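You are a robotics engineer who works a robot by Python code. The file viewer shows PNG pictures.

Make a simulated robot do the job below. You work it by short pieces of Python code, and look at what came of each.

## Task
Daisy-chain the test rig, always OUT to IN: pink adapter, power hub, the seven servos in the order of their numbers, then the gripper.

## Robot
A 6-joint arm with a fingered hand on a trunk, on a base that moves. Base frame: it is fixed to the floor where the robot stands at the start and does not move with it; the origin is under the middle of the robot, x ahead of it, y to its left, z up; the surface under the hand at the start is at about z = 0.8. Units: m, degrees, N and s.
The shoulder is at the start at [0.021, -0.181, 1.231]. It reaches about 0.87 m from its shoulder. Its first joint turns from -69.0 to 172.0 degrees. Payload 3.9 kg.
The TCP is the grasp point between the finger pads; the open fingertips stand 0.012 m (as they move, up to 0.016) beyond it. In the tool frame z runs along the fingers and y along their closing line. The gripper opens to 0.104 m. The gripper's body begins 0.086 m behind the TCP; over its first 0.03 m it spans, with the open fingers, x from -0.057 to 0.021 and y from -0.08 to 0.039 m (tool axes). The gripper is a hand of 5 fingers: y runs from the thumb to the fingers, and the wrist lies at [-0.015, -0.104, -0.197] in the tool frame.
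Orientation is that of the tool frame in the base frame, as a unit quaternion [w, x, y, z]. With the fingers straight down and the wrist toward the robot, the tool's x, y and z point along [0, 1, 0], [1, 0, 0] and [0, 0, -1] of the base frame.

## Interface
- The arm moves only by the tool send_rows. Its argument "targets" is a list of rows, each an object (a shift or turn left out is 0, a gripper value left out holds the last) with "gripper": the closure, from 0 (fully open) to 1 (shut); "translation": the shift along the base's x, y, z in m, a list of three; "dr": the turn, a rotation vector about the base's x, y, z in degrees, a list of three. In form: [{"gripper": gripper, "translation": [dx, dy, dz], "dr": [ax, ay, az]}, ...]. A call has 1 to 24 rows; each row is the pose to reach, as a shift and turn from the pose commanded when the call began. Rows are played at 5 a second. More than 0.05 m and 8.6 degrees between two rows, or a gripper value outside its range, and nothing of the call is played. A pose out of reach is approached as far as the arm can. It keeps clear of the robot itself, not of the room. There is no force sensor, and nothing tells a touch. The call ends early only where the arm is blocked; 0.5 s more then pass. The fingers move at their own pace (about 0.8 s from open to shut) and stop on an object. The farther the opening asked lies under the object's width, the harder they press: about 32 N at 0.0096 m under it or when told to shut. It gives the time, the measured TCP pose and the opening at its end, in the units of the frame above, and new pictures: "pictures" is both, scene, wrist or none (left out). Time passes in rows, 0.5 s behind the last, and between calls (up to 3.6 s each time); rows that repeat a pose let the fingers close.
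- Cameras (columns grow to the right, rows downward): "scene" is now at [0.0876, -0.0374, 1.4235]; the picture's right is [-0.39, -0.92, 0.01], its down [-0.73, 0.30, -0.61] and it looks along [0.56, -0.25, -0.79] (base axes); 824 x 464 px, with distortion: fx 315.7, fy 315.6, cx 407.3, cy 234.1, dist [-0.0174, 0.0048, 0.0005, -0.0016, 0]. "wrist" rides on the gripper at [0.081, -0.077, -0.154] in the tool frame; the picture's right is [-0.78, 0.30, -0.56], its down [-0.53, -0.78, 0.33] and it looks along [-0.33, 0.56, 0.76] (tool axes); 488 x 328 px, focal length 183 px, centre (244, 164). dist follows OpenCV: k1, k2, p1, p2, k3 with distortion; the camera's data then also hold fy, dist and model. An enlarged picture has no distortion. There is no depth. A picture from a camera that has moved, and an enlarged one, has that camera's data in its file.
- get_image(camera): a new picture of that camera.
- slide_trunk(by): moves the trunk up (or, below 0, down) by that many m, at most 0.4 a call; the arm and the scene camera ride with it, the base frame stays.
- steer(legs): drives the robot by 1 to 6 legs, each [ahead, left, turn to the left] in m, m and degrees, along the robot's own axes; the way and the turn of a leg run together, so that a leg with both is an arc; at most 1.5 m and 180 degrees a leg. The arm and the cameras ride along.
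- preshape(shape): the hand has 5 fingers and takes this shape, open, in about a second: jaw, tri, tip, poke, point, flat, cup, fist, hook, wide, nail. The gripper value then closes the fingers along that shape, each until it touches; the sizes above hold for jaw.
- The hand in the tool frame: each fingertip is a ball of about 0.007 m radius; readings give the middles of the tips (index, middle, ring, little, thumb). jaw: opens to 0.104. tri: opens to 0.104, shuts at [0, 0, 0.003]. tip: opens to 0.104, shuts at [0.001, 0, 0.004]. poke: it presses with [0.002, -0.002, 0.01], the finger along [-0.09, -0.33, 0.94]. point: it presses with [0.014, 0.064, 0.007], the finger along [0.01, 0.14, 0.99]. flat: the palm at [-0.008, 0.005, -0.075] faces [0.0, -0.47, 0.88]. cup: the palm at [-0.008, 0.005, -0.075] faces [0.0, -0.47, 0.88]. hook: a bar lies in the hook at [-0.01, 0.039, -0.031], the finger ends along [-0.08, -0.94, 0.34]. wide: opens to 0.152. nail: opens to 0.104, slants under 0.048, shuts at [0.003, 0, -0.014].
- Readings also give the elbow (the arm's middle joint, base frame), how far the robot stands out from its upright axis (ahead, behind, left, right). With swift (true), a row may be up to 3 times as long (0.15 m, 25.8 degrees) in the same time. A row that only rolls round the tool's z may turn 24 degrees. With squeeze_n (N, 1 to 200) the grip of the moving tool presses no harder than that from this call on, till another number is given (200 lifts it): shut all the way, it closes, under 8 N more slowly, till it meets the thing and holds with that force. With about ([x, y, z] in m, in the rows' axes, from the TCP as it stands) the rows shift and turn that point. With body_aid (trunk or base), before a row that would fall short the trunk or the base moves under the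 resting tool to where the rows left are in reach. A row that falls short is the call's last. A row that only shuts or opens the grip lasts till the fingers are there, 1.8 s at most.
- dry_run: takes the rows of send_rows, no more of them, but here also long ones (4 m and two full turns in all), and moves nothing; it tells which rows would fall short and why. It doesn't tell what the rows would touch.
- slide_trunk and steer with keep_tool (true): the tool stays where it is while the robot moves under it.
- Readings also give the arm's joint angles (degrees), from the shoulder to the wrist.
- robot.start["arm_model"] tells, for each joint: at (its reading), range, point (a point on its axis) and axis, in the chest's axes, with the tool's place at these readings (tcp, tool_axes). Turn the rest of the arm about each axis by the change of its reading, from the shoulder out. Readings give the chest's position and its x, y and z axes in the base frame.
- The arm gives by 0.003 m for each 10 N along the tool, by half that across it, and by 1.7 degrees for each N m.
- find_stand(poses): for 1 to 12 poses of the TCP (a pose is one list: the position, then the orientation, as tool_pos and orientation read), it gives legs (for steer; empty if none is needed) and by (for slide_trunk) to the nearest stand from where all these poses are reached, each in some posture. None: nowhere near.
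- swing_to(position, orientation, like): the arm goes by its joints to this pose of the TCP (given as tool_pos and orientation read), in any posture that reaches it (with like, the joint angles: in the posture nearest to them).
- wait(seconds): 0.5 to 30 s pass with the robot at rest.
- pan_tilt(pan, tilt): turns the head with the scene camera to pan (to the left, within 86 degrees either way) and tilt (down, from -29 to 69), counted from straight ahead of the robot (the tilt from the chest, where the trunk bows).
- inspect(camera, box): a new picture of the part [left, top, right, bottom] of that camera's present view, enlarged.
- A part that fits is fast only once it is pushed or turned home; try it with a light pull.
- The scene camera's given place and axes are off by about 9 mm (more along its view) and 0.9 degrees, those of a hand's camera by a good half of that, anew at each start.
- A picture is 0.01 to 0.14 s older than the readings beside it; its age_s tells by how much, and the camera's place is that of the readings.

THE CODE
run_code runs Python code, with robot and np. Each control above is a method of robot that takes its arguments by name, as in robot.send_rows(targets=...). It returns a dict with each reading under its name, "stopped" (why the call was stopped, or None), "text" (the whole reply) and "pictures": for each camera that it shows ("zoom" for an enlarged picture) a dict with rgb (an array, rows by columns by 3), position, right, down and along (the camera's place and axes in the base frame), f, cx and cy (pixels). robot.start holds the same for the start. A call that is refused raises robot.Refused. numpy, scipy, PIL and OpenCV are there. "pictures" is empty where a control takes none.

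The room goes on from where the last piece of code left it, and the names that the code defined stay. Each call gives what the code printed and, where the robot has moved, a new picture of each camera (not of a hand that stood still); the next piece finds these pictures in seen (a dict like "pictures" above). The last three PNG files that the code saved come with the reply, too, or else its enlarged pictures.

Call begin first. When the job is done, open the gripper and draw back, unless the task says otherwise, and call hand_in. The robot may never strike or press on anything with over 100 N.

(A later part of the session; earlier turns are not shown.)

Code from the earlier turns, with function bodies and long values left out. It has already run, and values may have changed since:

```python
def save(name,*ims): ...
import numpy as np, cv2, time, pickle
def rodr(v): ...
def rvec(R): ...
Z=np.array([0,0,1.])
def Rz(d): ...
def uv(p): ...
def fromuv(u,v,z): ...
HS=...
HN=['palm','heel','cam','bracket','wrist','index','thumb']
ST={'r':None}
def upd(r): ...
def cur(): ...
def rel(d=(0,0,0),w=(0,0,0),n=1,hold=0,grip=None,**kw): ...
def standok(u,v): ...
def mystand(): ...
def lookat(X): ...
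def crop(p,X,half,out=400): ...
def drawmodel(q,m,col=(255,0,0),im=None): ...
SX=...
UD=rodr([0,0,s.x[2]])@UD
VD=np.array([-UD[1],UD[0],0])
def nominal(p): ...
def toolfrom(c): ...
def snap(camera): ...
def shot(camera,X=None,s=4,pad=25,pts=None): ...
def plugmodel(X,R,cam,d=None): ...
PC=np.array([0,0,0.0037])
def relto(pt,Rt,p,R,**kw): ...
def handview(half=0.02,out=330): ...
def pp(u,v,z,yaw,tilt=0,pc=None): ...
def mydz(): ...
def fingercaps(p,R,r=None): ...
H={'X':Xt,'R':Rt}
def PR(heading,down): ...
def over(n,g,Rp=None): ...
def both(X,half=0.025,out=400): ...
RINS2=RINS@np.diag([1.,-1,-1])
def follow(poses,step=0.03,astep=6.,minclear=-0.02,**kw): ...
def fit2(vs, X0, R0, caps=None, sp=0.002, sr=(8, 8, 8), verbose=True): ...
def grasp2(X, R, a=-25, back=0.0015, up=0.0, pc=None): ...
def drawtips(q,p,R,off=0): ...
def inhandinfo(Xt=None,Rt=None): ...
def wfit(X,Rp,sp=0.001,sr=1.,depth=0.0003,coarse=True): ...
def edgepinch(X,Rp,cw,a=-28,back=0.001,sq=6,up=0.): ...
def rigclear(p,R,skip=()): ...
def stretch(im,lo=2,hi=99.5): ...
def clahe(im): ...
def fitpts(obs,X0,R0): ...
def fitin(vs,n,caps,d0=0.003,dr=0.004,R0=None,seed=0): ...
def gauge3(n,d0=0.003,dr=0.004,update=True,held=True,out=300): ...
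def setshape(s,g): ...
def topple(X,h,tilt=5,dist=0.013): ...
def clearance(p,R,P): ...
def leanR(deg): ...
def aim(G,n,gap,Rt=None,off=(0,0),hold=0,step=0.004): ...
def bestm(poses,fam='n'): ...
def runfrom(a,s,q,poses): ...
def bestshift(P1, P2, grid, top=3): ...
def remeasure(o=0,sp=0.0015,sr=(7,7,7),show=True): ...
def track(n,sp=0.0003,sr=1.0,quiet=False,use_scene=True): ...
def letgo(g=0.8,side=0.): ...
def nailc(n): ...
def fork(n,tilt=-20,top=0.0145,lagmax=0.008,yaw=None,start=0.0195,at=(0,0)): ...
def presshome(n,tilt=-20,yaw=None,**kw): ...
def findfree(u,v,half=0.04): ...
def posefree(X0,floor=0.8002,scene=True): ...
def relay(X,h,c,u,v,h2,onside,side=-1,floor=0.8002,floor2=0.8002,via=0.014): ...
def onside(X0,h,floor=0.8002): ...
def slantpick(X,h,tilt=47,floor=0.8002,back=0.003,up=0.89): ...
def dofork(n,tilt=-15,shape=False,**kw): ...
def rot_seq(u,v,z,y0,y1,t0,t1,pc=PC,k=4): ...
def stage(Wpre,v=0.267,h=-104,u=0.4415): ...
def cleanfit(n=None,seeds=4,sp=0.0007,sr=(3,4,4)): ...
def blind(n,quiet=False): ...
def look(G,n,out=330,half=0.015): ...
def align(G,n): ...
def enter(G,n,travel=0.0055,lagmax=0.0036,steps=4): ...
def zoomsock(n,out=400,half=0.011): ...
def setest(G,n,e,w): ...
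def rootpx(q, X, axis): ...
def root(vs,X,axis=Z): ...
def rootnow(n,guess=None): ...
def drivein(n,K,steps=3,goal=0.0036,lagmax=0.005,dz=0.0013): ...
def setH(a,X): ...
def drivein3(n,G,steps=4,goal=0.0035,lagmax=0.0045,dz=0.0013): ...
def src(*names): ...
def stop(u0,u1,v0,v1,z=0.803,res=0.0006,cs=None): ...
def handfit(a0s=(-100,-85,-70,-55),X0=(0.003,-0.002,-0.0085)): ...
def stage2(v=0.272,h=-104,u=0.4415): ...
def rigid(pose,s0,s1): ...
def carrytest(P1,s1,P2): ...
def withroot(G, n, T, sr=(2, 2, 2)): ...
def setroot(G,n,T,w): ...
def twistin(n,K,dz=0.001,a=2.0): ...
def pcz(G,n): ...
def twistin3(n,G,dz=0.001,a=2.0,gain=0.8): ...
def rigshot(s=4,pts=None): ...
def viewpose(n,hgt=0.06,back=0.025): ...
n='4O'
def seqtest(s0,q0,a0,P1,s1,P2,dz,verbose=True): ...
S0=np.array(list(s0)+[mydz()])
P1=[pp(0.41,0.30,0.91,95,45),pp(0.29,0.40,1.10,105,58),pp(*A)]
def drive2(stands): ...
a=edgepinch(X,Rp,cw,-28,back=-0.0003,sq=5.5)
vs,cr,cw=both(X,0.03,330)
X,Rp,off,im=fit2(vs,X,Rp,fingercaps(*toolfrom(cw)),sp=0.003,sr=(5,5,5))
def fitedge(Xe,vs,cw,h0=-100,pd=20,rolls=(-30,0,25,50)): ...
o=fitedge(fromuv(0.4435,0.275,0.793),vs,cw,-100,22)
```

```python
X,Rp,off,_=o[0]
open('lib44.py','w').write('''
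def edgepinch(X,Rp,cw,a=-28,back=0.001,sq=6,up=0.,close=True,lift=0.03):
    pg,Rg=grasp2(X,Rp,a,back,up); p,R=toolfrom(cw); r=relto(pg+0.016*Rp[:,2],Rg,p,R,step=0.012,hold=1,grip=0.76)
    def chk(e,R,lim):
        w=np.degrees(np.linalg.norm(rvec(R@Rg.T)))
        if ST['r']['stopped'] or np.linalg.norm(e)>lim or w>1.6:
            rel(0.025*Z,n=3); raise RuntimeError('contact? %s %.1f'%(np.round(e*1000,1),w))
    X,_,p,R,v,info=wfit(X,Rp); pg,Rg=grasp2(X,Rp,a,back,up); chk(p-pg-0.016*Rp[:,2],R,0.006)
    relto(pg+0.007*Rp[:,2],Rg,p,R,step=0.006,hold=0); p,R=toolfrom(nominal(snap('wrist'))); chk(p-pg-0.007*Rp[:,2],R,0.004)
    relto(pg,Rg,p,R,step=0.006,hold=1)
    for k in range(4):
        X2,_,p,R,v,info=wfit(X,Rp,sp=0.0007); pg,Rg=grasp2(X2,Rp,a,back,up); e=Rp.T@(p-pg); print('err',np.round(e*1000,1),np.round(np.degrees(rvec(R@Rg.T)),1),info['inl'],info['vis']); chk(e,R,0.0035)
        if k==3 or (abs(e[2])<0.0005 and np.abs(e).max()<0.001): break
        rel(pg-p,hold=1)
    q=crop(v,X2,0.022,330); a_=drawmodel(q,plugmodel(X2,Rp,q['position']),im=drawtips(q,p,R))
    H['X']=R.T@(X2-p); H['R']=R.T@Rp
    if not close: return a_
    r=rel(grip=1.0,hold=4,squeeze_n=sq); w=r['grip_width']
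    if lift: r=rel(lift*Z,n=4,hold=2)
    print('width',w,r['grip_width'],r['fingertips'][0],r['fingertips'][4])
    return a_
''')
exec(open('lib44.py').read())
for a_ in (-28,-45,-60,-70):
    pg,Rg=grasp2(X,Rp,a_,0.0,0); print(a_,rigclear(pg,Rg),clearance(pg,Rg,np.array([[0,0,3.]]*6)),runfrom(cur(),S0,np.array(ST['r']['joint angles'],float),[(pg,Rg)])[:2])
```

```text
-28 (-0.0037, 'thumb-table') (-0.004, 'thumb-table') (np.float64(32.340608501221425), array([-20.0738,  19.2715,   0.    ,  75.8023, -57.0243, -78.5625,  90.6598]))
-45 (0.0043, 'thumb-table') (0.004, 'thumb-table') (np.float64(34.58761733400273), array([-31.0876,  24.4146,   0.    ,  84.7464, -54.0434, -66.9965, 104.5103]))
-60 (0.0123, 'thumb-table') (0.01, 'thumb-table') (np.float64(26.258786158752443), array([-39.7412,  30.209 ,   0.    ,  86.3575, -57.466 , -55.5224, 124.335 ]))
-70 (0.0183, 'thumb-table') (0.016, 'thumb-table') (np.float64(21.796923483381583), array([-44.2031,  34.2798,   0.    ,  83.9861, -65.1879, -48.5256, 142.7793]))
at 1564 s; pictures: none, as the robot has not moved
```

```python
pg,Rg=grasp2(X,Rp,-60,0.0,0)
follow([(pg+0.04*Rp[:,2],Rg)],hold=1); cw=nominal(snap('wrist'))
a=edgepinch(X,Rp,cw,-60,back=0.0,sq=4,lift=0); b=handview(0.025,330)
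p,R=cur(); ax=R@H['R'][:,0]; r=rel(w=-35*ax,n=6,hold=1,about=(R@H['X']).tolist()); c_=handview(0.025,330)
rel(grip=0.76,hold=3); rel(0.035*Z,n=4)
follow([pp(0.405,0.287,0.84,85,35,PC)],hold=2)
vs,cr,cw=both(X,0.03,330); o=fitedge(X,vs,cw,-92,22,rolls=(0,20)); save('a.png',a,b,c_); save('b.png',o[0][3],cr[1]['rgb'])
```

```text
err [ 1.3 -0.5  0.4] [ 0.  -0.1 -0. ] 68 89
err [-0.9 -0.7 -0.2] [ 0.  -0.1 -0. ] 63 89
width 0.0076 0.0076 [0.0001, 0.0092, 0.0035] [-0.0008, -0.0145, 0.003]
loc [None, (27, 0.07)]
plug uv [445.7 273.2 788.1] heading -95.1 pitchdown 26.2 roll 17.3 off [ 0.7 -3.3  0.1] {'n': 141, 'vis': 157, 'inl': 125, 'med': 0.24}
plug uv [445.7 273.2 788.1] heading -95.1 pitchdown 26.2 roll 17.3 off [ 0.7 -3.3  0.1] {'n': 141, 'vis': 157, 'inl': 125, 'med': 0.24}
at 1577 s; pictures: scene, wrist, a.png, b.png
```

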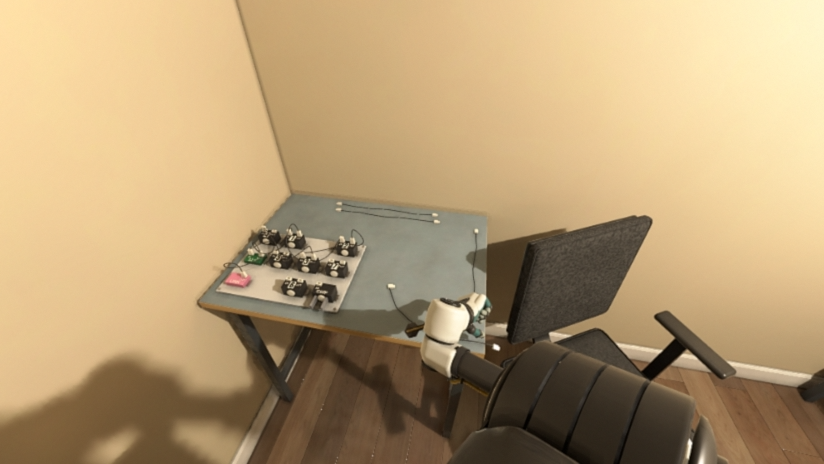

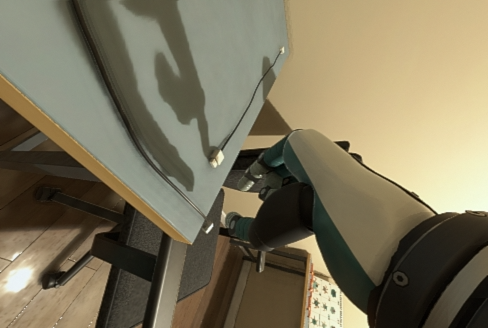

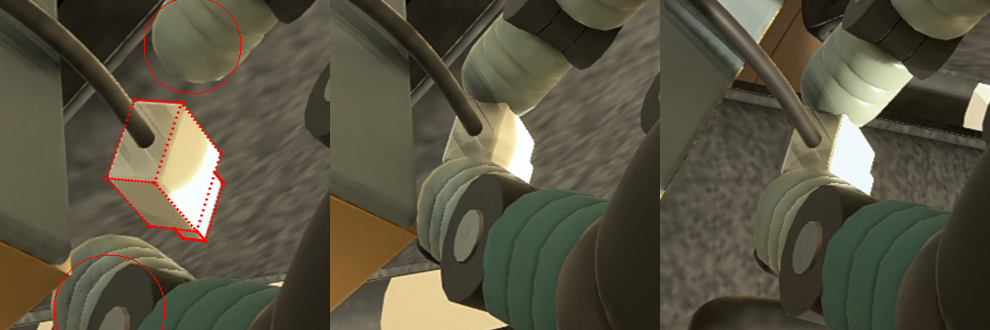

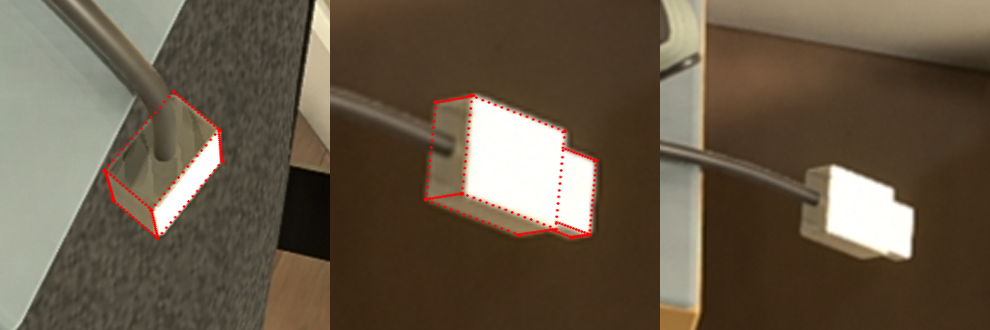

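```python
X,Rp,off,_=o[0]
for dr_ in (0,-5,-9,-17):
    pg,Rg=grasp2(X,Rp@rodr([np.radians(dr_),0,0]),-28,0.0,0); print(dr_,rigclear(pg,Rg),rigclear(pg,Rg,skip=('thumb',)),runfrom(cur(),S0,np.array(ST['r']['joint angles'],float),[(pg,Rg)]+P1)[:2])
```

```text
0 (0.0024, 'thumb-table') (0.0241, 'index-table') (np.float64(16.174237539269424), array([  4.8248,  67.212 ,   0.    , 102.8054,   4.5774, -88.5744,   9.3222]))
-5 (0.0047, 'thumb-table') (0.0224, 'index-table') (np.float64(16.174237539269594), array([  4.8248,  67.212 ,   0.    , 102.8054,   4.5774, -88.5744,   9.3222]))
-9 (0.0066, 'thumb-table') (0.0209, 'index-table') (np.float64(16.174237539269456), array([  4.8248,  67.212 ,   0.    , 102.8054,   4.5774, -88.5744,   9.3222]))
-17 (0.0105, 'thumb-table') (0.0175, 'index-table') (np.float64(16.174237539269775), array([  4.8248,  67.212 ,   0.    , 102.8054,   4.5774, -88.5744,   9.3222]))
at 1577 s; pictures: none, as the robot has not moved
```

```python
pg,Rg=grasp2(X,Rp,-60,0.0,0)
follow([(pg+0.04*Rp[:,2],Rg)],hold=1); cw=nominal(snap('wrist'))
a=edgepinch(X,Rp,cw,-60,back=0.0,sq=4,lift=0)
p,R=cur(); ax=R@H['R'][:,0]; Rn=PR(-96,16)@rodr([np.radians(-24),0,0]); w=np.degrees(rvec(Rn@Rp.T)); print(w)
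pn=p+R@H['X']+0.007*Z-0.004*UD; Rt=Rn@H['R'].T; print(rigclear(pn-Rt@H['X'],Rt))
r=rel(0.007*Z-0.004*UD,w=w,n=7,hold=3,about=(R@H['X']).tolist()); c_=handview(0.025,330)
rel(grip=0.76,hold=3); rel(0.035*Z,n=4)
follow([pp(0.405,0.287,0.84,85,35,PC)],hold=2)
vs,cr,cw=both(X,0.03,330); o=fitedge(X+0.005*Z-0.003*UD,vs,cw,-95,22,rolls=(0,20)); save('a.png',a,c_); save('b.png',o[0][3],cr[1]['rgb'])
```

```text
err [-0.6  1.2 -2. ] [-0.  -0.4 -0.1] 63 89
err [-0.3  0.5 -0.4] [ 0.1 -0.4 -0. ] 63 89
width 0.006 0.006 [0.001, 0.008, 0.0036] [0.0001, -0.0142, 0.0033]
[-5.7143 41.2647 14.7526]
(0.0163, 'index-table')
loc [None, (27, 0.07)]
plug uv [440.5 270.2 794.2] heading -92.4 pitchdown 22.2 roll 30.7 off [ 1.6 -8.4  9.5] {'n': 160, 'vis': 169, 'inl': 138, 'med': 0.22}
plug uv [440.9 270.4 793.9] heading -92.7 pitchdown 22.1 roll 30.6 off [ 2.9 -2.6  0.1] {'n': 161, 'vis': 168, 'inl': 135, 'med': 0.22}
at 1590 s; pictures: scene, wrist, a.png, b.png
```

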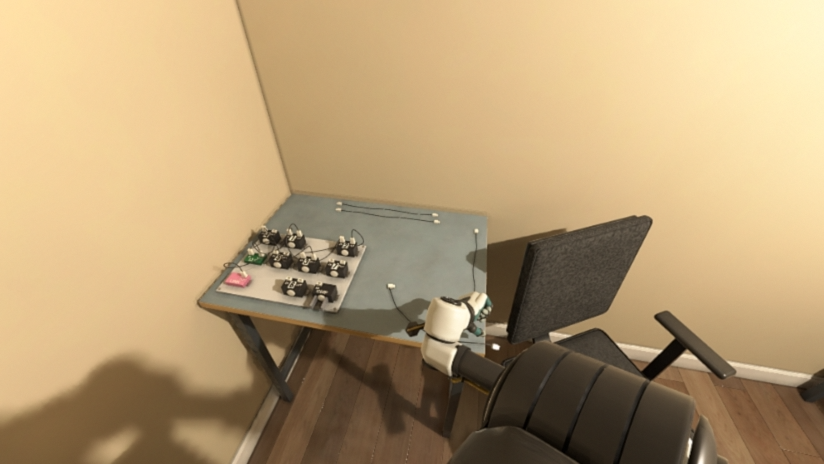

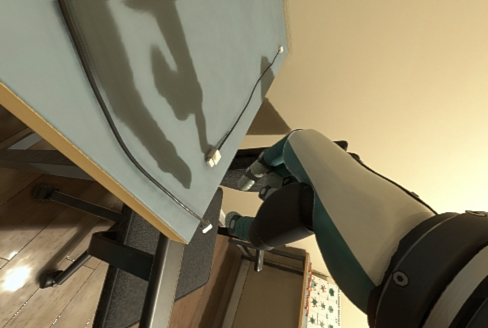

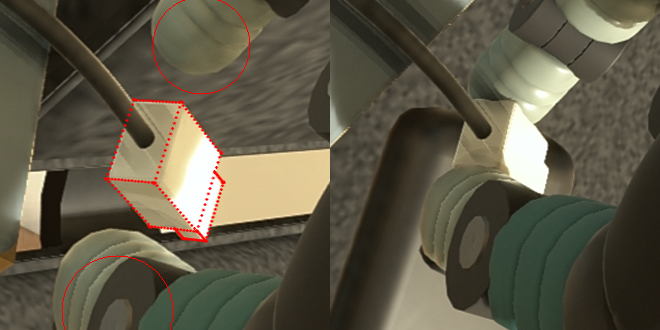

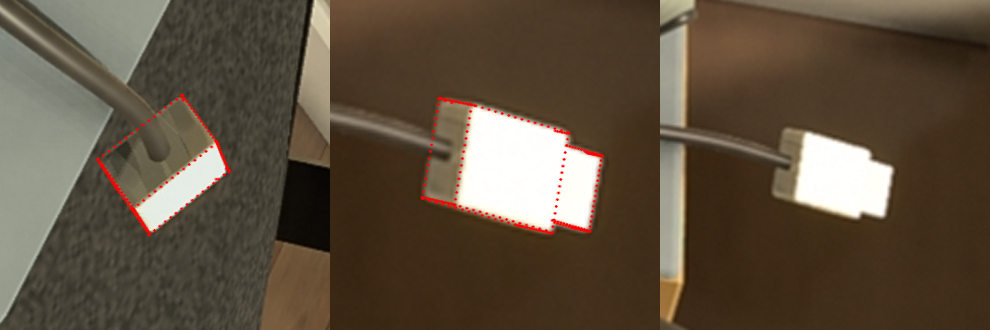

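```python
X,Rp,off,_=o[1]
for a_ in (-28,-33,-38):
  for dr_ in (0,-6,-12):
    pg,Rg=grasp2(X,Rp@rodr([np.radians(dr_),0,0]),a_,0.0,0); print(a_,dr_,rigclear(pg,Rg),rigclear(pg,Rg,skip=('thumb',)),np.round(uv(pg+Rg@HS[6,:3]),3),np.round(uv(pg+Rg@HS[2,:3]),3))
print(np.round(uv(np.array(fromuv(0.417,0.239,0.8))),3))
z=shot('scene',pts=[fromuv(0.33,0.22,0.8),fromuv(0.46,0.30,0.8),fromuv(0.40,0.28,0.9)],s=4,pad=5); save('a.png',z['rgb'])
```

```text
-28 0 (0.0018, 'thumb-table') (0.0296, 'palm-table') [0.404 0.222 0.813] [0.263 0.174 0.825]
-28 -6 (0.0041, 'thumb-table') (0.03, 'index-table') [0.406 0.222 0.818] [0.267 0.17  0.832]
-28 -12 (0.0065, 'thumb-table') (0.0284, 'index-table') [0.407 0.224 0.822] [0.27  0.167 0.839]
-33 0 (0.0045, 'thumb-table') (0.033, 'palm-table') [0.408 0.22  0.816] [0.27  0.166 0.837]
-33 -6 (0.0068, 'thumb-table') (0.0325, 'index-table') [0.409 0.221 0.82 ] [0.274 0.163 0.845]
-33 -12 (0.0092, 'thumb-table') (0.031, 'index-table') [0.411 0.223 0.824] [0.277 0.162 0.853]
-38 0 (0.0069, 'thumb-table') (0.0355, 'index-table') [0.412 0.218 0.818] [0.279 0.158 0.848]
-38 -6 (0.0091, 'thumb-table') (0.0346, 'index-table') [0.414 0.22  0.822] [0.283 0.157 0.857]
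-38 -12 (0.0115, 'thumb-table') (0.0333, 'index-table') [0.415 0.222 0.827] [0.286 0.158 0.866]
[0.417 0.239 0.8  ]
at 1590 s; pictures: a.png
```

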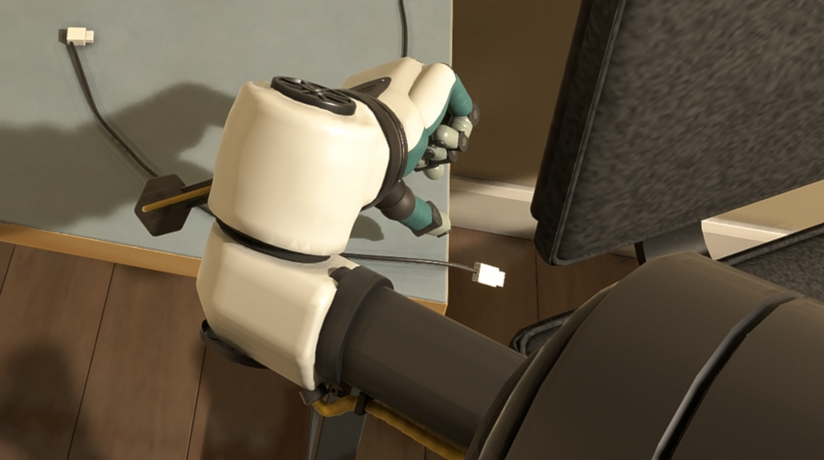

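```python
def capclear(p,R):
    best=9
    for a,b,rr in fingercaps(p,R):
        for t in np.linspace(0,1,9):
            c=uv(a+(b-a)*t); d=np.linalg.norm(np.maximum(np.maximum(np.array([-0.41,0.239,0.77])-c,c-np.array([0.417,0.82,0.8002])),0))-rr; best=min(best,d)
    return best
for a_ in (-28,-31,-34):
  for dr_ in (0,-5,-10):
    pg,Rg=grasp2(X,Rp@rodr([np.radians(dr_),0,0]),a_,0.0,0); print(a_,dr_,round(capclear(pg,Rg),4),runfrom(cur(),S0,np.array(ST['r']['joint angles'],float),[(pg,Rg)]+P1)[0])
```

```text
-28 0 -0.0052 16.174237539269622
-28 -5 -0.004 16.17423753926969
-28 -10 -0.0024 16.17423753926933
-31 0 -0.004 16.174237539269576
-31 -5 -0.0026 16.174237539269342
-31 -10 -0.0011 16.17423753926951
-34 0 -0.0027 16.17423753926944
-34 -5 -0.0013 16.17423753926958
-34 -10 0.0003 16.17423753926935
at 1590 s; pictures: none, as the robot has not moved
```

```python
pg,Rg=grasp2(X,Rp,-62,0.0,0); print(capclear(pg,Rg))
follow([(pg+0.04*Rp[:,2],Rg)],hold=1); cw=nominal(snap('wrist'))
a=edgepinch(X,Rp,cw,-62,back=0.0,sq=4,lift=0)
p,R=cur(); ax=R@H['R'][:,0]
r=rel(0.004*Z+0.002*UD-0.016*VD,w=-12*ax,n=5,hold=1,about=(R@H['X']).tolist()); rel(-0.004*Z,n=1,hold=1); c_=handview(0.025,330)
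rel(grip=0.76,hold=3); rel(0.03*Rp[:,2]+0.01*Z,n=4)
follow([pp(0.408,0.27,0.84,85,35,PC)],hold=2)
vs,cr,cw=both(X-0.014*VD,0.03,330); o=fitedge(X-0.014*VD,vs,cw,-97,22,rolls=(10,30)); save('a.png',a,c_); save('b.png',o[1][3],cr[1]['rgb'])
X,Rp,off,_=o[1]
for a_ in (-28,-31):
  for dr_ in (0,-5,-10):
    pg,Rg=grasp2(X,Rp@rodr([np.radians(dr_),0,0]),a_,0.0,0); print(a_,dr_,round(capclear(pg,Rg),4),rigclear(pg,Rg))
```

```text
0.009649171147471844
err [-0.8 -0.8  2.8] [-0.1 -0.1  0.3] 73 90
err [ 0.1 -0.4  0.6] [-0.1 -0.   0.2] 76 89
err [ 0.3  0.1 -0.2] [-0.1 -0.   0.3] 73 89
width 0.0047 0.0047 [0.0009, 0.0109, 0.005] [-0.0001, -0.0127, 0.0028]
loc [None, (27, 0.07)]
plug uv [446.  252.3 787.7] heading -101.5 pitchdown 25.5 roll 17.8 off [ 0.3 -1.   0. ] {'n': 151, 'vis': 166, 'inl': 135, 'med': 0.22}
plug uv [446.  252.3 787.7] heading -101.5 pitchdown 25.5 roll 17.8 off [ 0.3 -1.   0. ] {'n': 151, 'vis': 166, 'inl': 135, 'med': 0.22}
-28 0 0.0087 (0.0133, 'thumb-table')
-28 -5 0.0091 (0.0143, 'thumb-table')
-28 -10 0.0096 (0.0153, 'thumb-table')
-31 0 0.0096 (0.0149, 'thumb-table')
-31 -5 0.01 (0.0158, 'thumb-table')
-31 -10 0.0106 (0.0167, 'thumb-table')
at 1605 s; pictures: scene, wrist, a.png, b.png
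```

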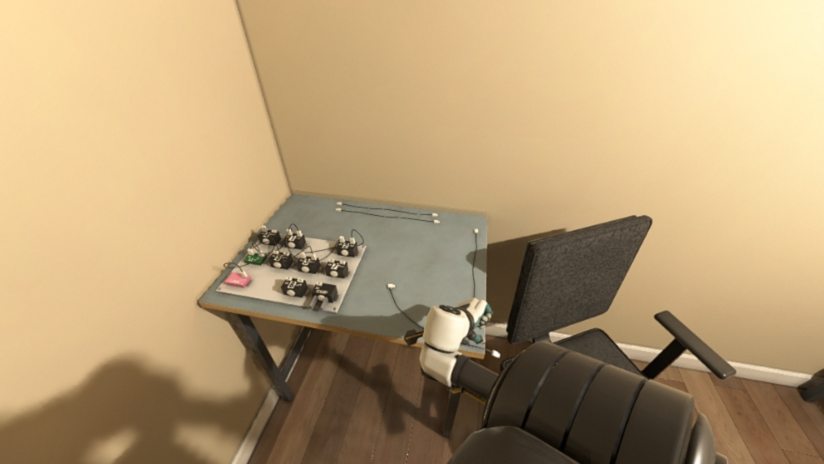

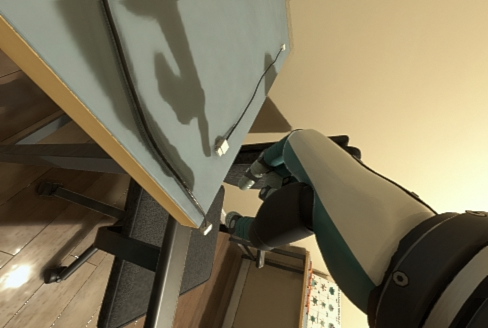

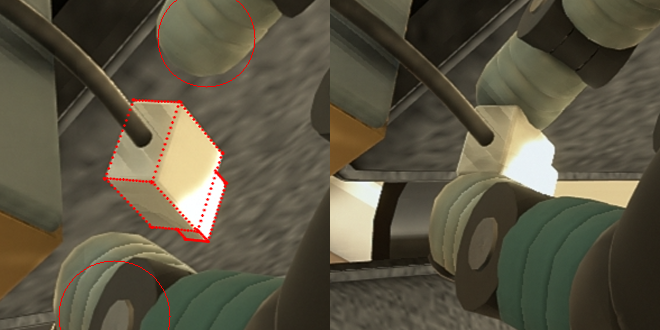

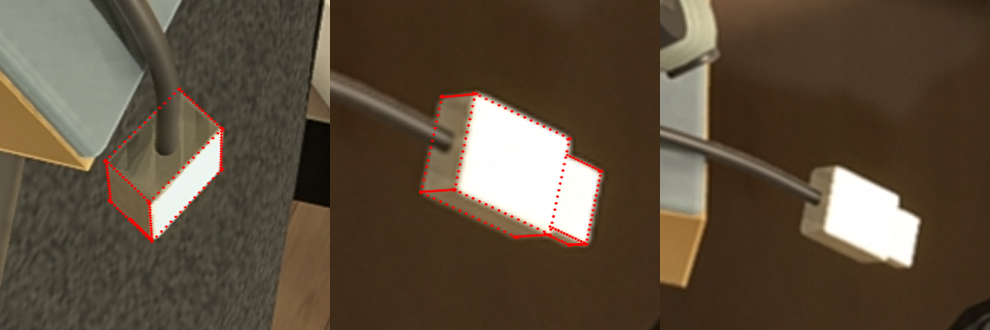

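```python
a=edgepinch(X,Rp,cw,-28,back=-0.0003,sq=5.5); save('a.png',a,handview(0.025,330)); inhandinfo()
print(runfrom(cur(),S0,np.array(ST['r']['joint angles'],float),P1)[:2])
```

```text
err [0.8 0.5 0.7] [-0.1  0.4 -0.2] 43 70
err [-0.6  0.1  0.1] [-0.3  0.4 -0.2] 47 77
width 0.0082 0.0095 [0.0011, 0.0107, 0.0039] [0.0004, -0.0123, 0.003]
in tool [-0.  -0.1  4. ] a -27.5 yaw 0.2 roll -0.2 | tips in plug frame [-0.6 10.8 -1. ] [ -1.1 -12.2   0.1] w 0.0095
(np.float64(16.17423753926942), array([  4.8248,  67.212 ,   0.    , 102.8054,   4.5774, -88.5744,   9.3222]))
at 1612 s; pictures: scene, wrist, a.png
```

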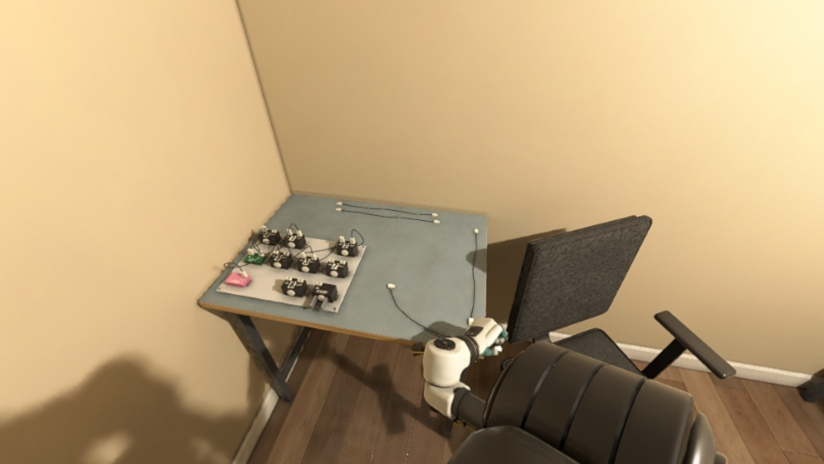

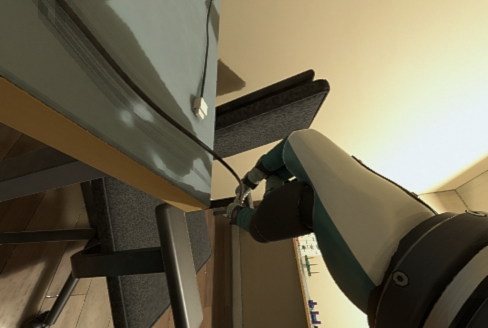

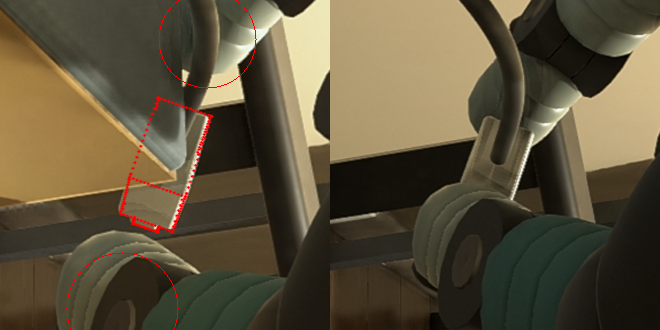

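```python
p,R=cur()
follow([(p+0.03*Z+0.01*VD,R)]+P1,step=0.045,astep=8,minclear=0.0)
a=handview(0.025,330); print(ST['r']['grip_width'])
drive2([(0.22,-0.06,52),(0.04,-0.045,64)]); print(mystand(),uv(cur()[0]),ST['r']['grip_width'])
lookat(fromuv(-0.2,0.6,0.9)); save('a.png',a,handview(0.025,330))
```

```text
0.0076
(0.041, -0.041, 63.8) [-0.1533  0.6973  1.1825] 0.0077
at 1621 s; pictures: scene, wrist, a.png
```

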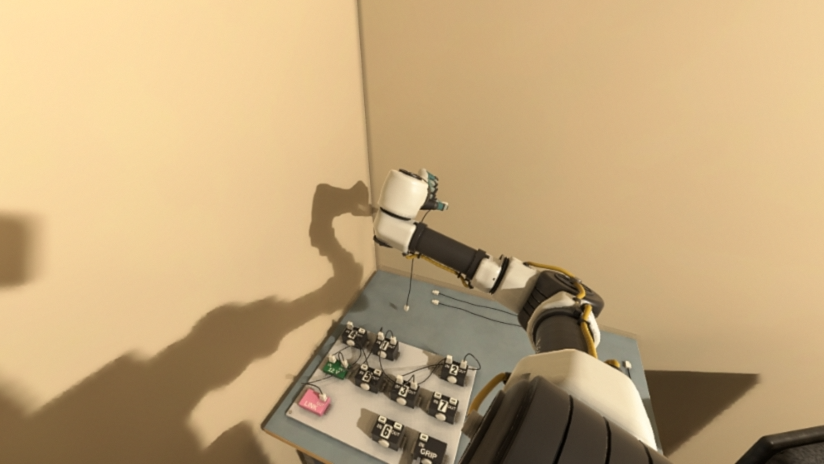

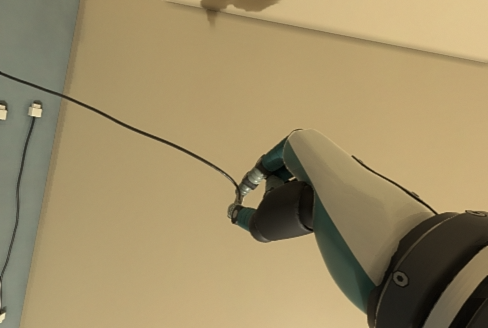

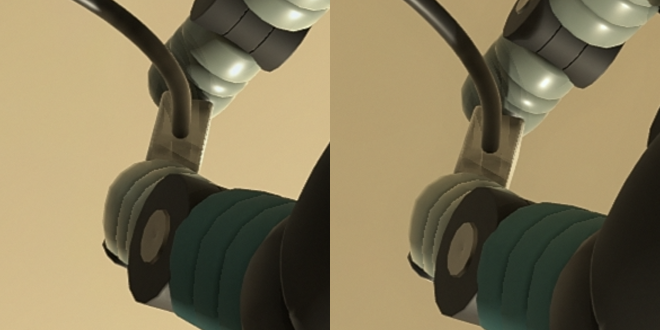

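```python
P2=[pp(-0.185,0.675,1.13,136,53),pp(-0.28,0.59,1.02,166,13),pp(-0.30,0.53,0.93,169,-23),over(n,0.025,RINS2)]
print(runfrom(cur(),np.array(list(mystand())+[mydz()]),np.array(ST['r']['joint angles'],float),P2)[:2])
follow(P2,step=0.04,astep=8)
lookat(SX[n]*0.6+0.4*fromuv(-0.18,0.42,0.84)); G=remeasure(); save('a.png',G['im']); print(uv(G['tip']-SX[n])*1000); save('b.png',rigshot(4,[fromuv(-0.38,0.42,0.8),fromuv(-0.1,0.42,0.8),fromuv(-0.3,0.7,0.85)]))
```

```text
(np.float64(25.020500392851773), array([ 30.5795,  41.0896,   0.    ,  50.4856,  78.0859, -76.738 , -36.7802]))
{'n': 53, 'vis': 62, 'inl': 43, 'med': 0.19}
in tool [-1.9  1.3  7. ] a -28.9 yaw 5.2 roll 2.2 | tips in plug frame [-2.5  9.6 -0.2] [ -5.2 -11.5  -0.2] w 0.0071
[-2.3    -0.2797 19.9075]
at 1629 s; pictures: scene, wrist, a.png, b.png
```

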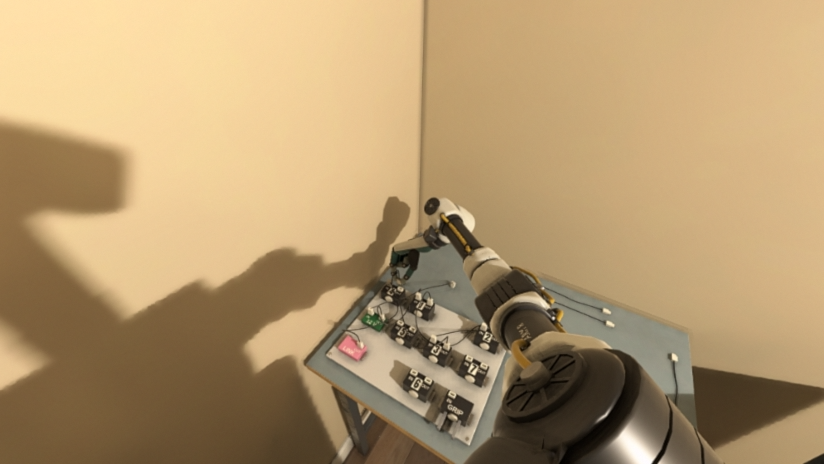

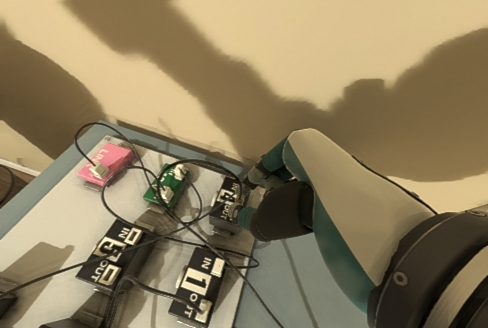

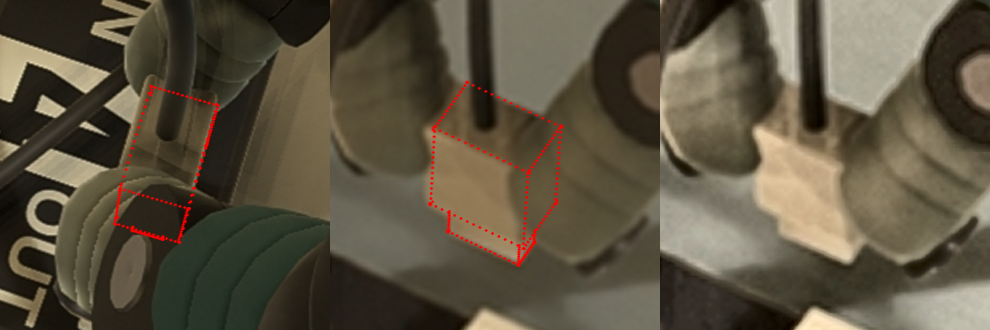

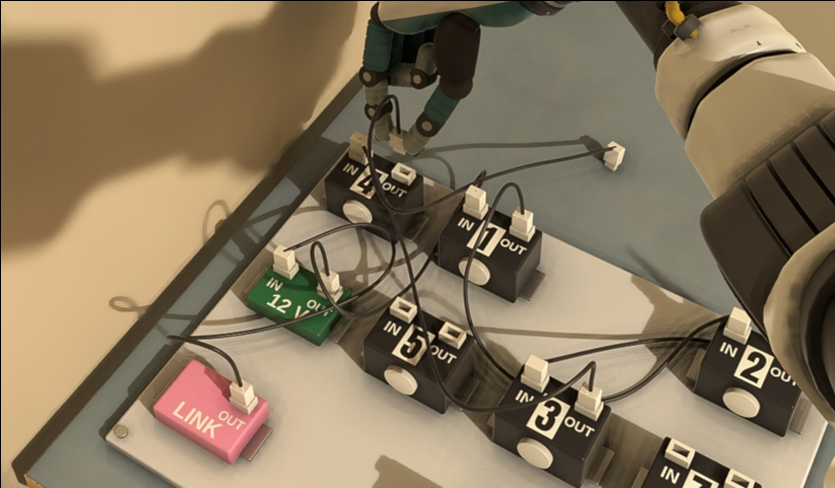

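```python
aim(G,n,0.008,leanR(1),hold=1); G=cleanfit(n,sp=0.001); save('a.png',G['im'])
T0=G['X']-G['Rp']@[0.007,0,0]; T,res,sc,im=root(G['vs'],T0); print('model',uv(T0-SX[n])*1000,'seen',uv(T-SX[n])*1000,res,sc)
```

```text
0.72 [ 0.95 -0.93  9.36] [-2.1 -6.9 -0.4] {'n': 59, 'vis': 70, 'inl': 54, 'med': 0.18}
  0.71 [ 0.9  -0.75  9.31] [-1.5 -6.8 -0.6] {'n': 64, 'vis': 70, 'inl': 54, 'med': 0.22}
  0.70 [ 0.89 -0.72  9.28] [-1.5 -6.8 -0.5] {'n': 63, 'vis': 69, 'inl': 52, 'med': 0.19}
  0.50 [0.32 0.25 8.65] [ 0.9 -2.9  0.1] {'n': 56, 'vis': 65, 'inl': 41, 'med': 0.42}
in tool [-1.   2.   6.6] a -26.1 yaw -2.3 roll 1.8 | tips in plug frame [-3.   8.5  0.2] [ -3.  -12.8   0.3] w 0.0073
model [-1.4533 -0.1889 29.2043] seen [-2.1235 -0.8204 29.7472] [0. 0.] [1.04, 0.95]
at 1630 s; pictures: scene, wrist, a.png
```

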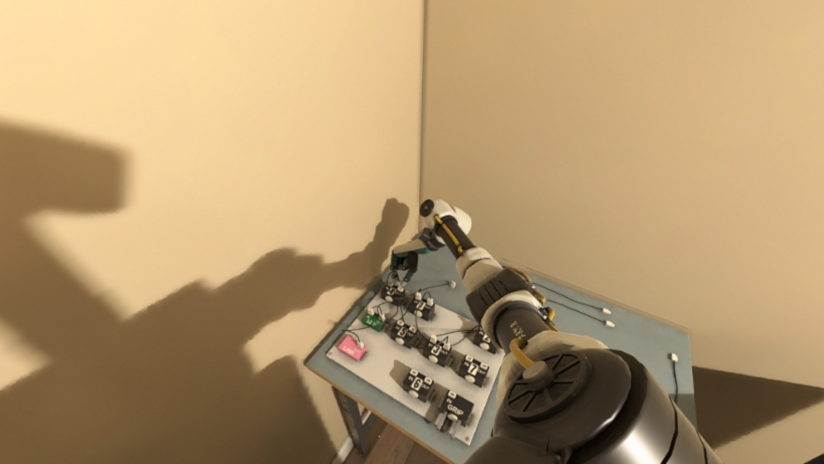

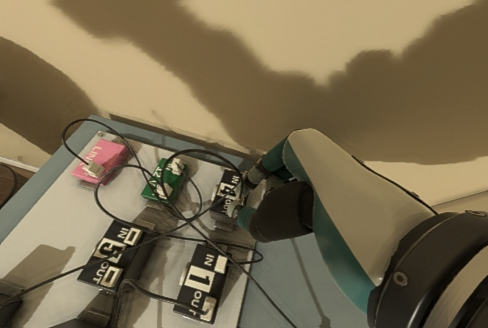

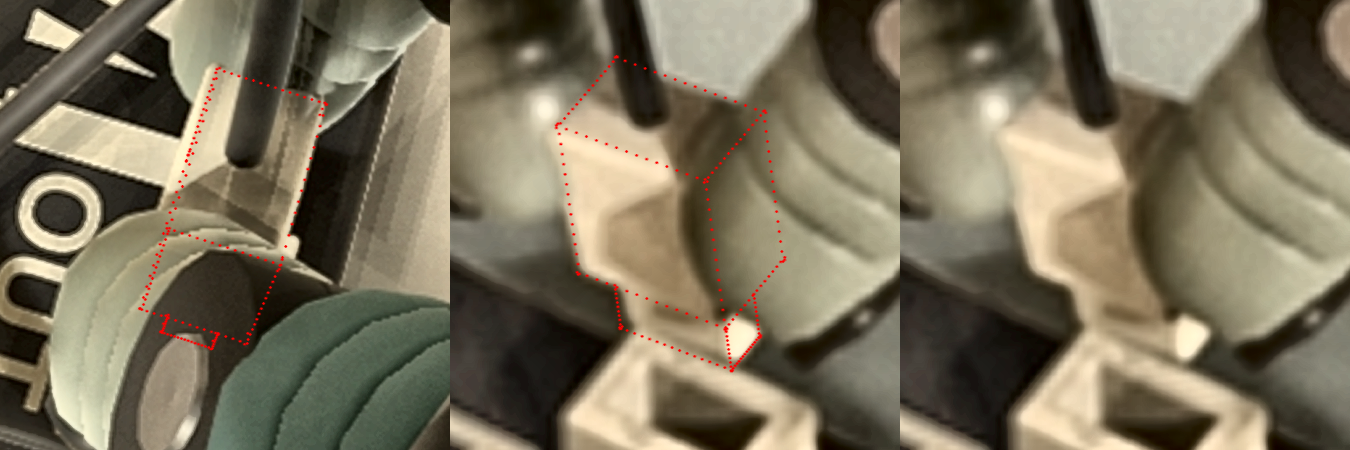

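```python
G2=withroot(G,n,T); aim(G2,n,0.007,leanR(1),hold=1); G=cleanfit(n,sp=0.0007); 
T0=G['X']-G['Rp']@[0.007,0,0]; T,res,sc,im=root(G['vs'],T0); print('model',uv(T0-SX[n])*1000,'seen',uv(T-SX[n])*1000,res,sc)
G2=withroot(G,n,T); save('a.png',G['im']); save('b.png',G2['im'])
```

```text
nose [ 1.47 -1.59 10.08] rot [ -2.9 -10.2  -0.2] droot [ 0.23 -0.08 -0.01] {'n': 75, 'vis': 85, 'inl': 55, 'med': 0.34}
in tool [-0.3  2.2  6.3] a -25.4 yaw -5.7 roll 2.0 | tips in plug frame [-2.9  8.2  0.7] [ -1.6 -13.1   0.7] w 0.0073
  0.63 [ 1.45 -0.28  6.69] [-0.  -3.  -0.7] {'n': 79, 'vis': 94, 'inl': 67, 'med': 0.26}
  0.63 [ 1.44 -0.3   6.71] [-0.1 -3.2 -0.9] {'n': 82, 'vis': 95, 'inl': 67, 'med': 0.26}
  0.60 [ 1.42 -0.31  6.7 ] [-0.1 -3.1 -1.1] {'n': 78, 'vis': 94, 'inl': 64, 'med': 0.26}
  0.54 [ 1.47 -0.37  6.47] [-1.6 -4.1  0. ] {'n': 69, 'vis': 92, 'inl': 58, 'med': 0.3}
in tool [-0.4  2.2  6.6] a -24.4 yaw -8.4 roll 1.2 | tips in plug frame [-3.6  8.   0.6] [ -1.7 -13.6   1.4] w 0.0086
model [ 0.3987 -0.2715 26.6664] seen [ 0.9519 -0.4662 27.0087] [0.0001 0.0001] [1.04, 1.03]
nose [ 1.42 -0.33  7.  ] rot [ 0.  -1.5 -1.2] droot [ 0.15  0.02 -0.02] {'n': 77, 'vis': 93, 'inl': 64, 'med': 0.28}
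in tool [-0.2  1.9  6.3] a -24.3 yaw -6.9 roll 0.7 | tips in plug frame [-3.1  8.4  0.5] [ -1.7 -13.3   1.6] w 0.0086
at 1631 s; pictures: scene, wrist, a.png, b.png
```

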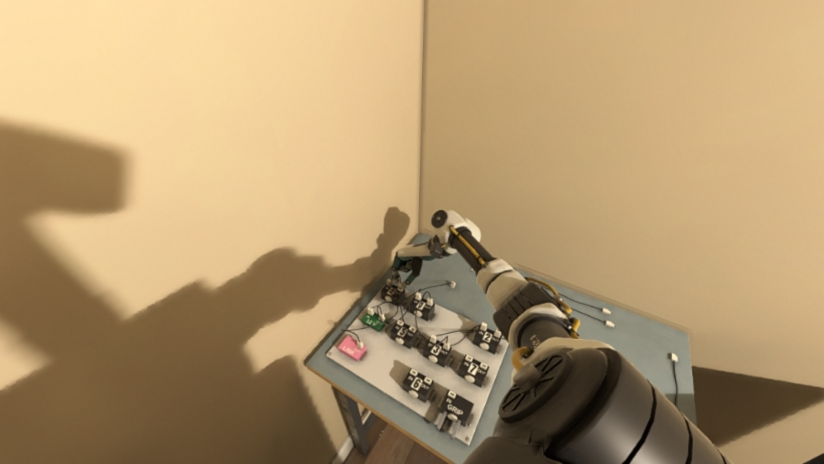

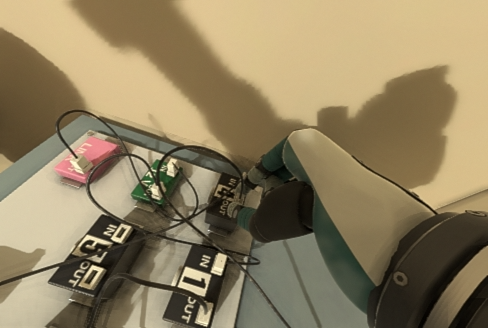

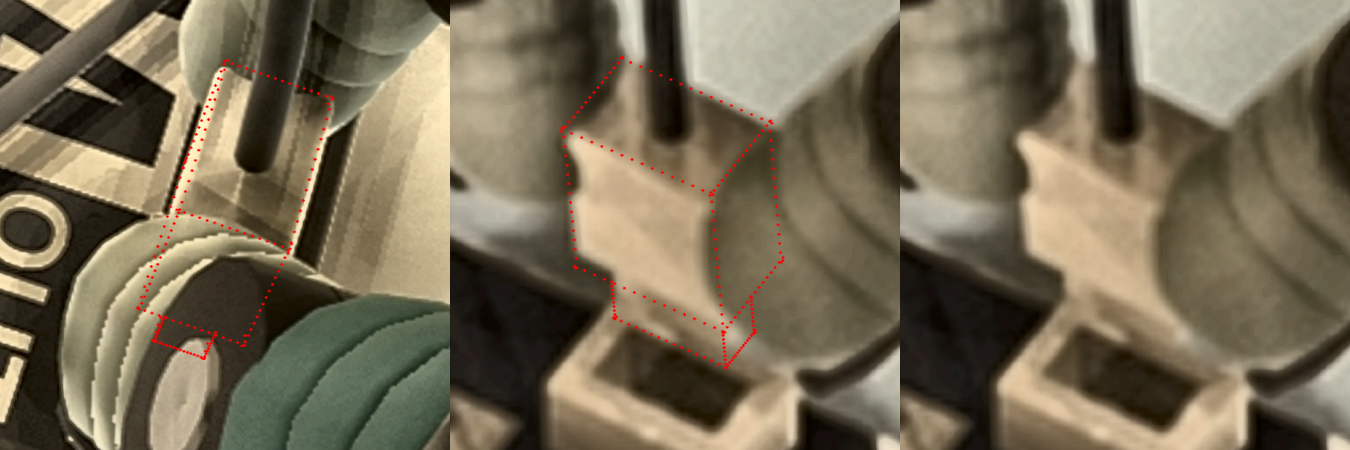

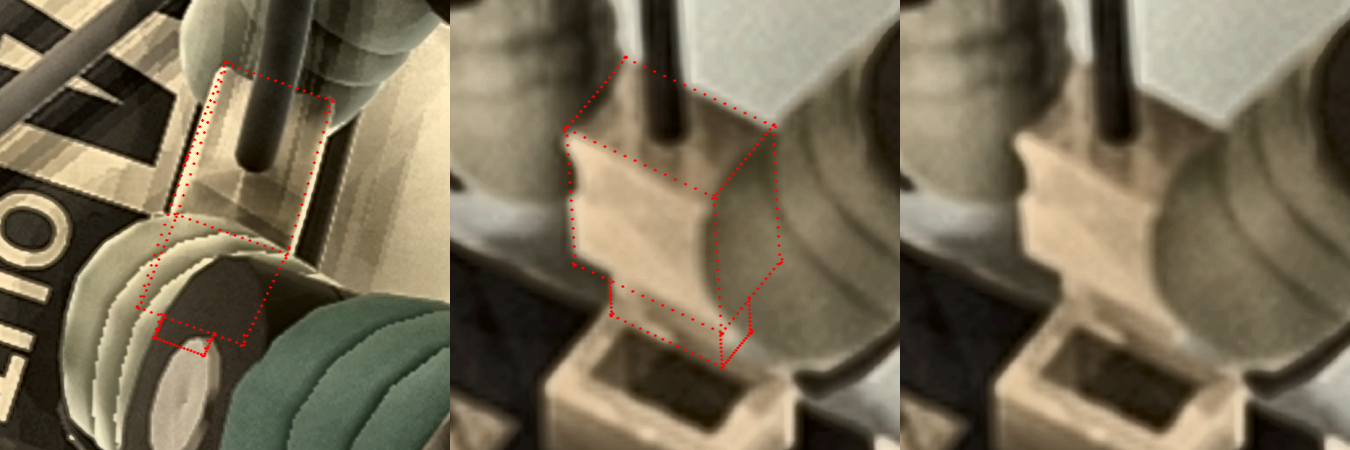

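```python
aim(G2,n,0.0035,leanR(1),hold=0); G=blind(n); G=align(G,n); save('a.png',G['im'])
T0=G['X']-G['Rp']@[0.007,0,0]; T,res,sc,im=root(G['vs'],T0); print('model',uv(T0-SX[n])*1000,'seen',uv(T-SX[n])*1000,res,sc)
```

```text
4O nose [-0.49 -0.6   4.13] rot [ 0.9 -0.  -0.1] (7, 0.31)
4O nose [ 0.4  -0.01  2.65] rot [ 1.   0.1 -0. ] (33, 0.15)
4O nose [-0.51  0.28  1.68] rot [ 1. -0.  0.] (7, 0.42)
4O nose [-0.21 -0.06  1.42] rot [1. 0. 0.] (33, 0.16)
model [-0.1931 -0.3976 21.414 ] seen [ 0.2174 -0.1809 20.9774] [0. 0.] [0.98, 0.98]
at 1633 s; pictures: scene, wrist, a.png
```

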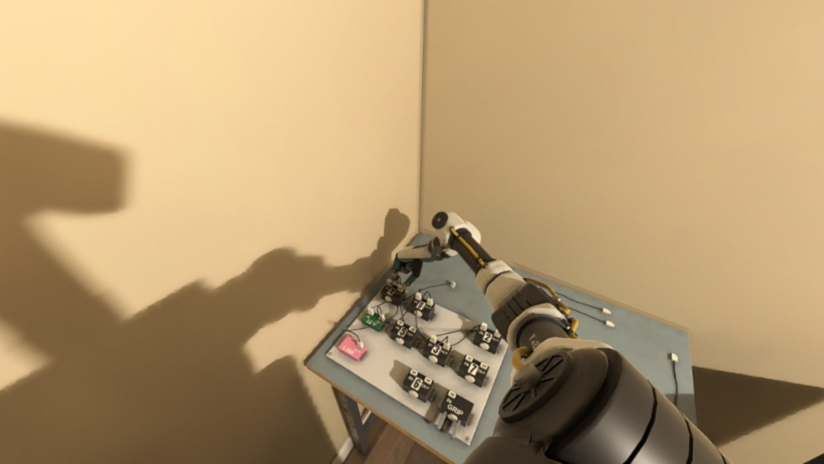

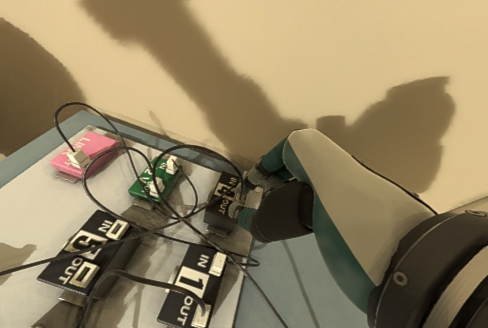

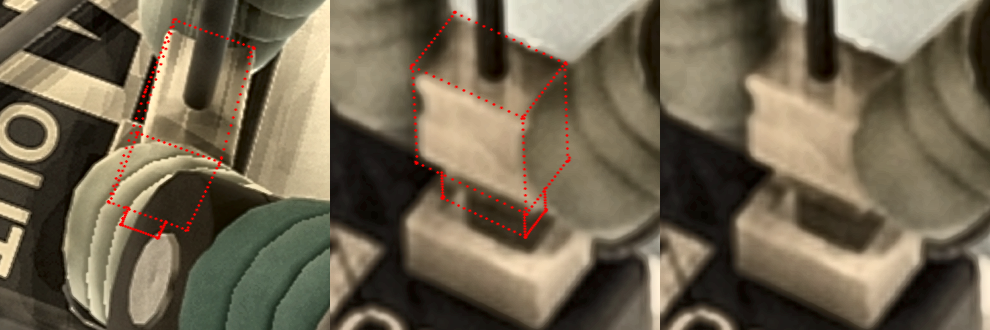

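```python
G['e']=G['e']+np.array([0.0003,0.00015,0]); G=enter(G,n,steps=0); K=rootnow(n,SX[n]+0.019*Z); save('a.png',G['seq'],K['im']); save('b.png',G['im']); print(K['vs'][0].get('loc'))
```

```text
4O nose [ 0.24  0.01 -0.52] rot [ 0.9  0.1 -0. ] (33, 0.15)
      lag 0.9
4O depth 1.1 rot [-1.   0.1  0.1] q 0.68 w 0.0071 pinch [ 2.8 -0.1 14.8]
root [ 0.7 -0.3 19.6] depth 0.4 res 0.06 [0.96, 1.19] pinch [ 2.8 -0.1 14.8] 0.0071
{'n': 33, 'ne': 296, 'med': 0.15, 'd': array([ 0.3, -0.1,  0.5]), 'rot': 0.2}
at 1635 s; pictures: scene, wrist, a.png, b.png
```

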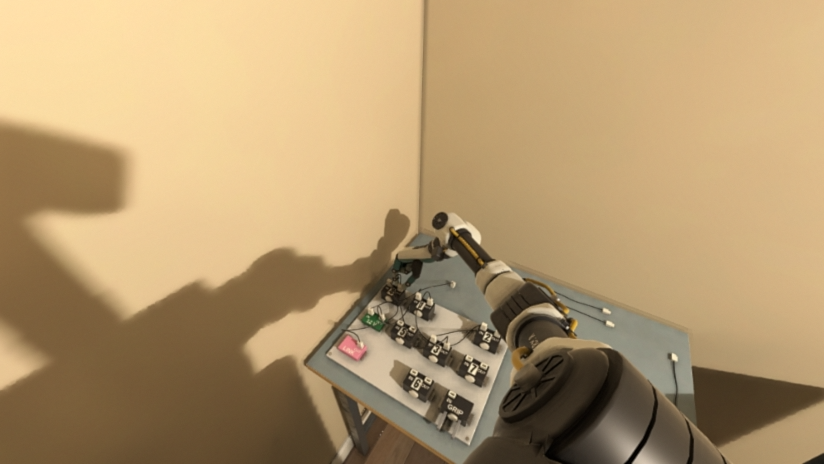

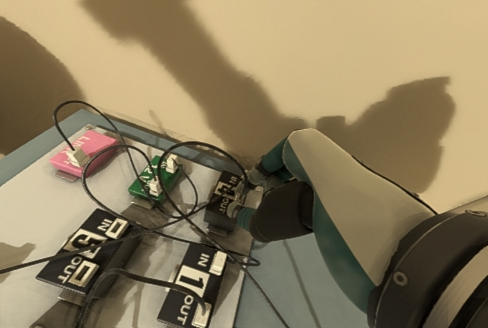

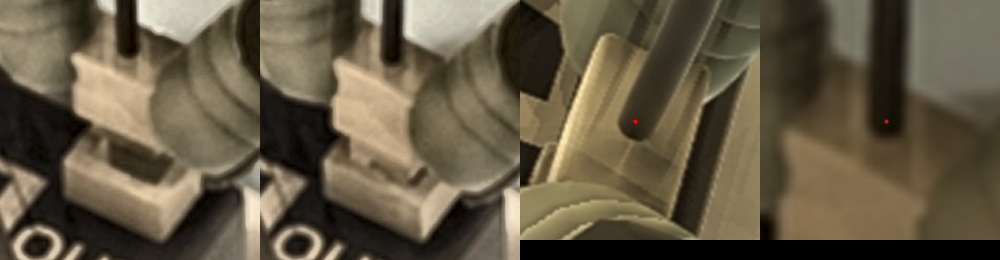

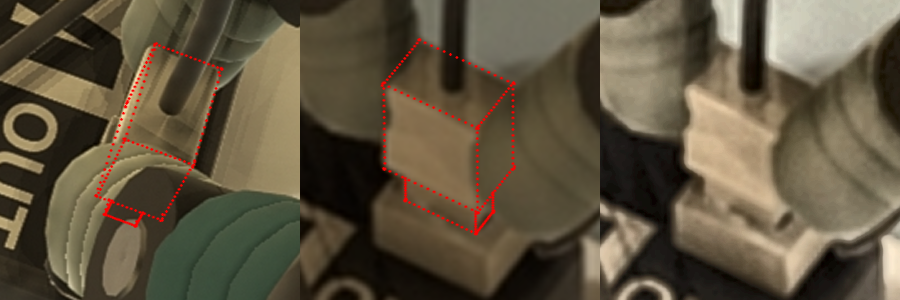

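```python
K=twistin(n,K,0.001,2.0); ims=[K['pic']]
rel(grip=1.0,hold=1,squeeze_n=11); K=rootnow(n,K['T'])
for k in range(3):
    K=twistin(n,K,0.0011,2.0); ims.append(K['pic'])
    if K['d']>0.0036 or H['lag']>0.005 or K['res']>0.0005 or K['pc'][2]<0.0095: break
save('a.png',*ims); save('b.png',K['im'])
```

```text
root [ 1.  -0.4 19.1] depth 0.9 res 0.07 [1.01, 1.07] pinch [ 3.2  0.  13.5] 0.007
     lag 0.5
root [ 1.6 -1.  19.1] depth 0.8 res 0.00 [0.97, 1.05] pinch [ 3.3 -0.4 14.1] 0.0087
root [ 1.3 -0.4 18.9] depth 1.0 res 0.05 [0.94, 1.17] pinch [ 3.2 -0.3 13.7] 0.0082
     lag 1.2
root [ 1.1 -0.5 18.9] depth 1.1 res 0.11 [0.97, 1.17] pinch [ 3.2  0.2 13.3] 0.0083
     lag 2.0
root [ 1. -0. 19.] depth 1.0 res 0.00 [0.95, 1.16] pinch [ 2.9  0.2 12.7] 0.0083
     lag 2.4
at 1640 s; pictures: scene, wrist, a.png, b.png
```

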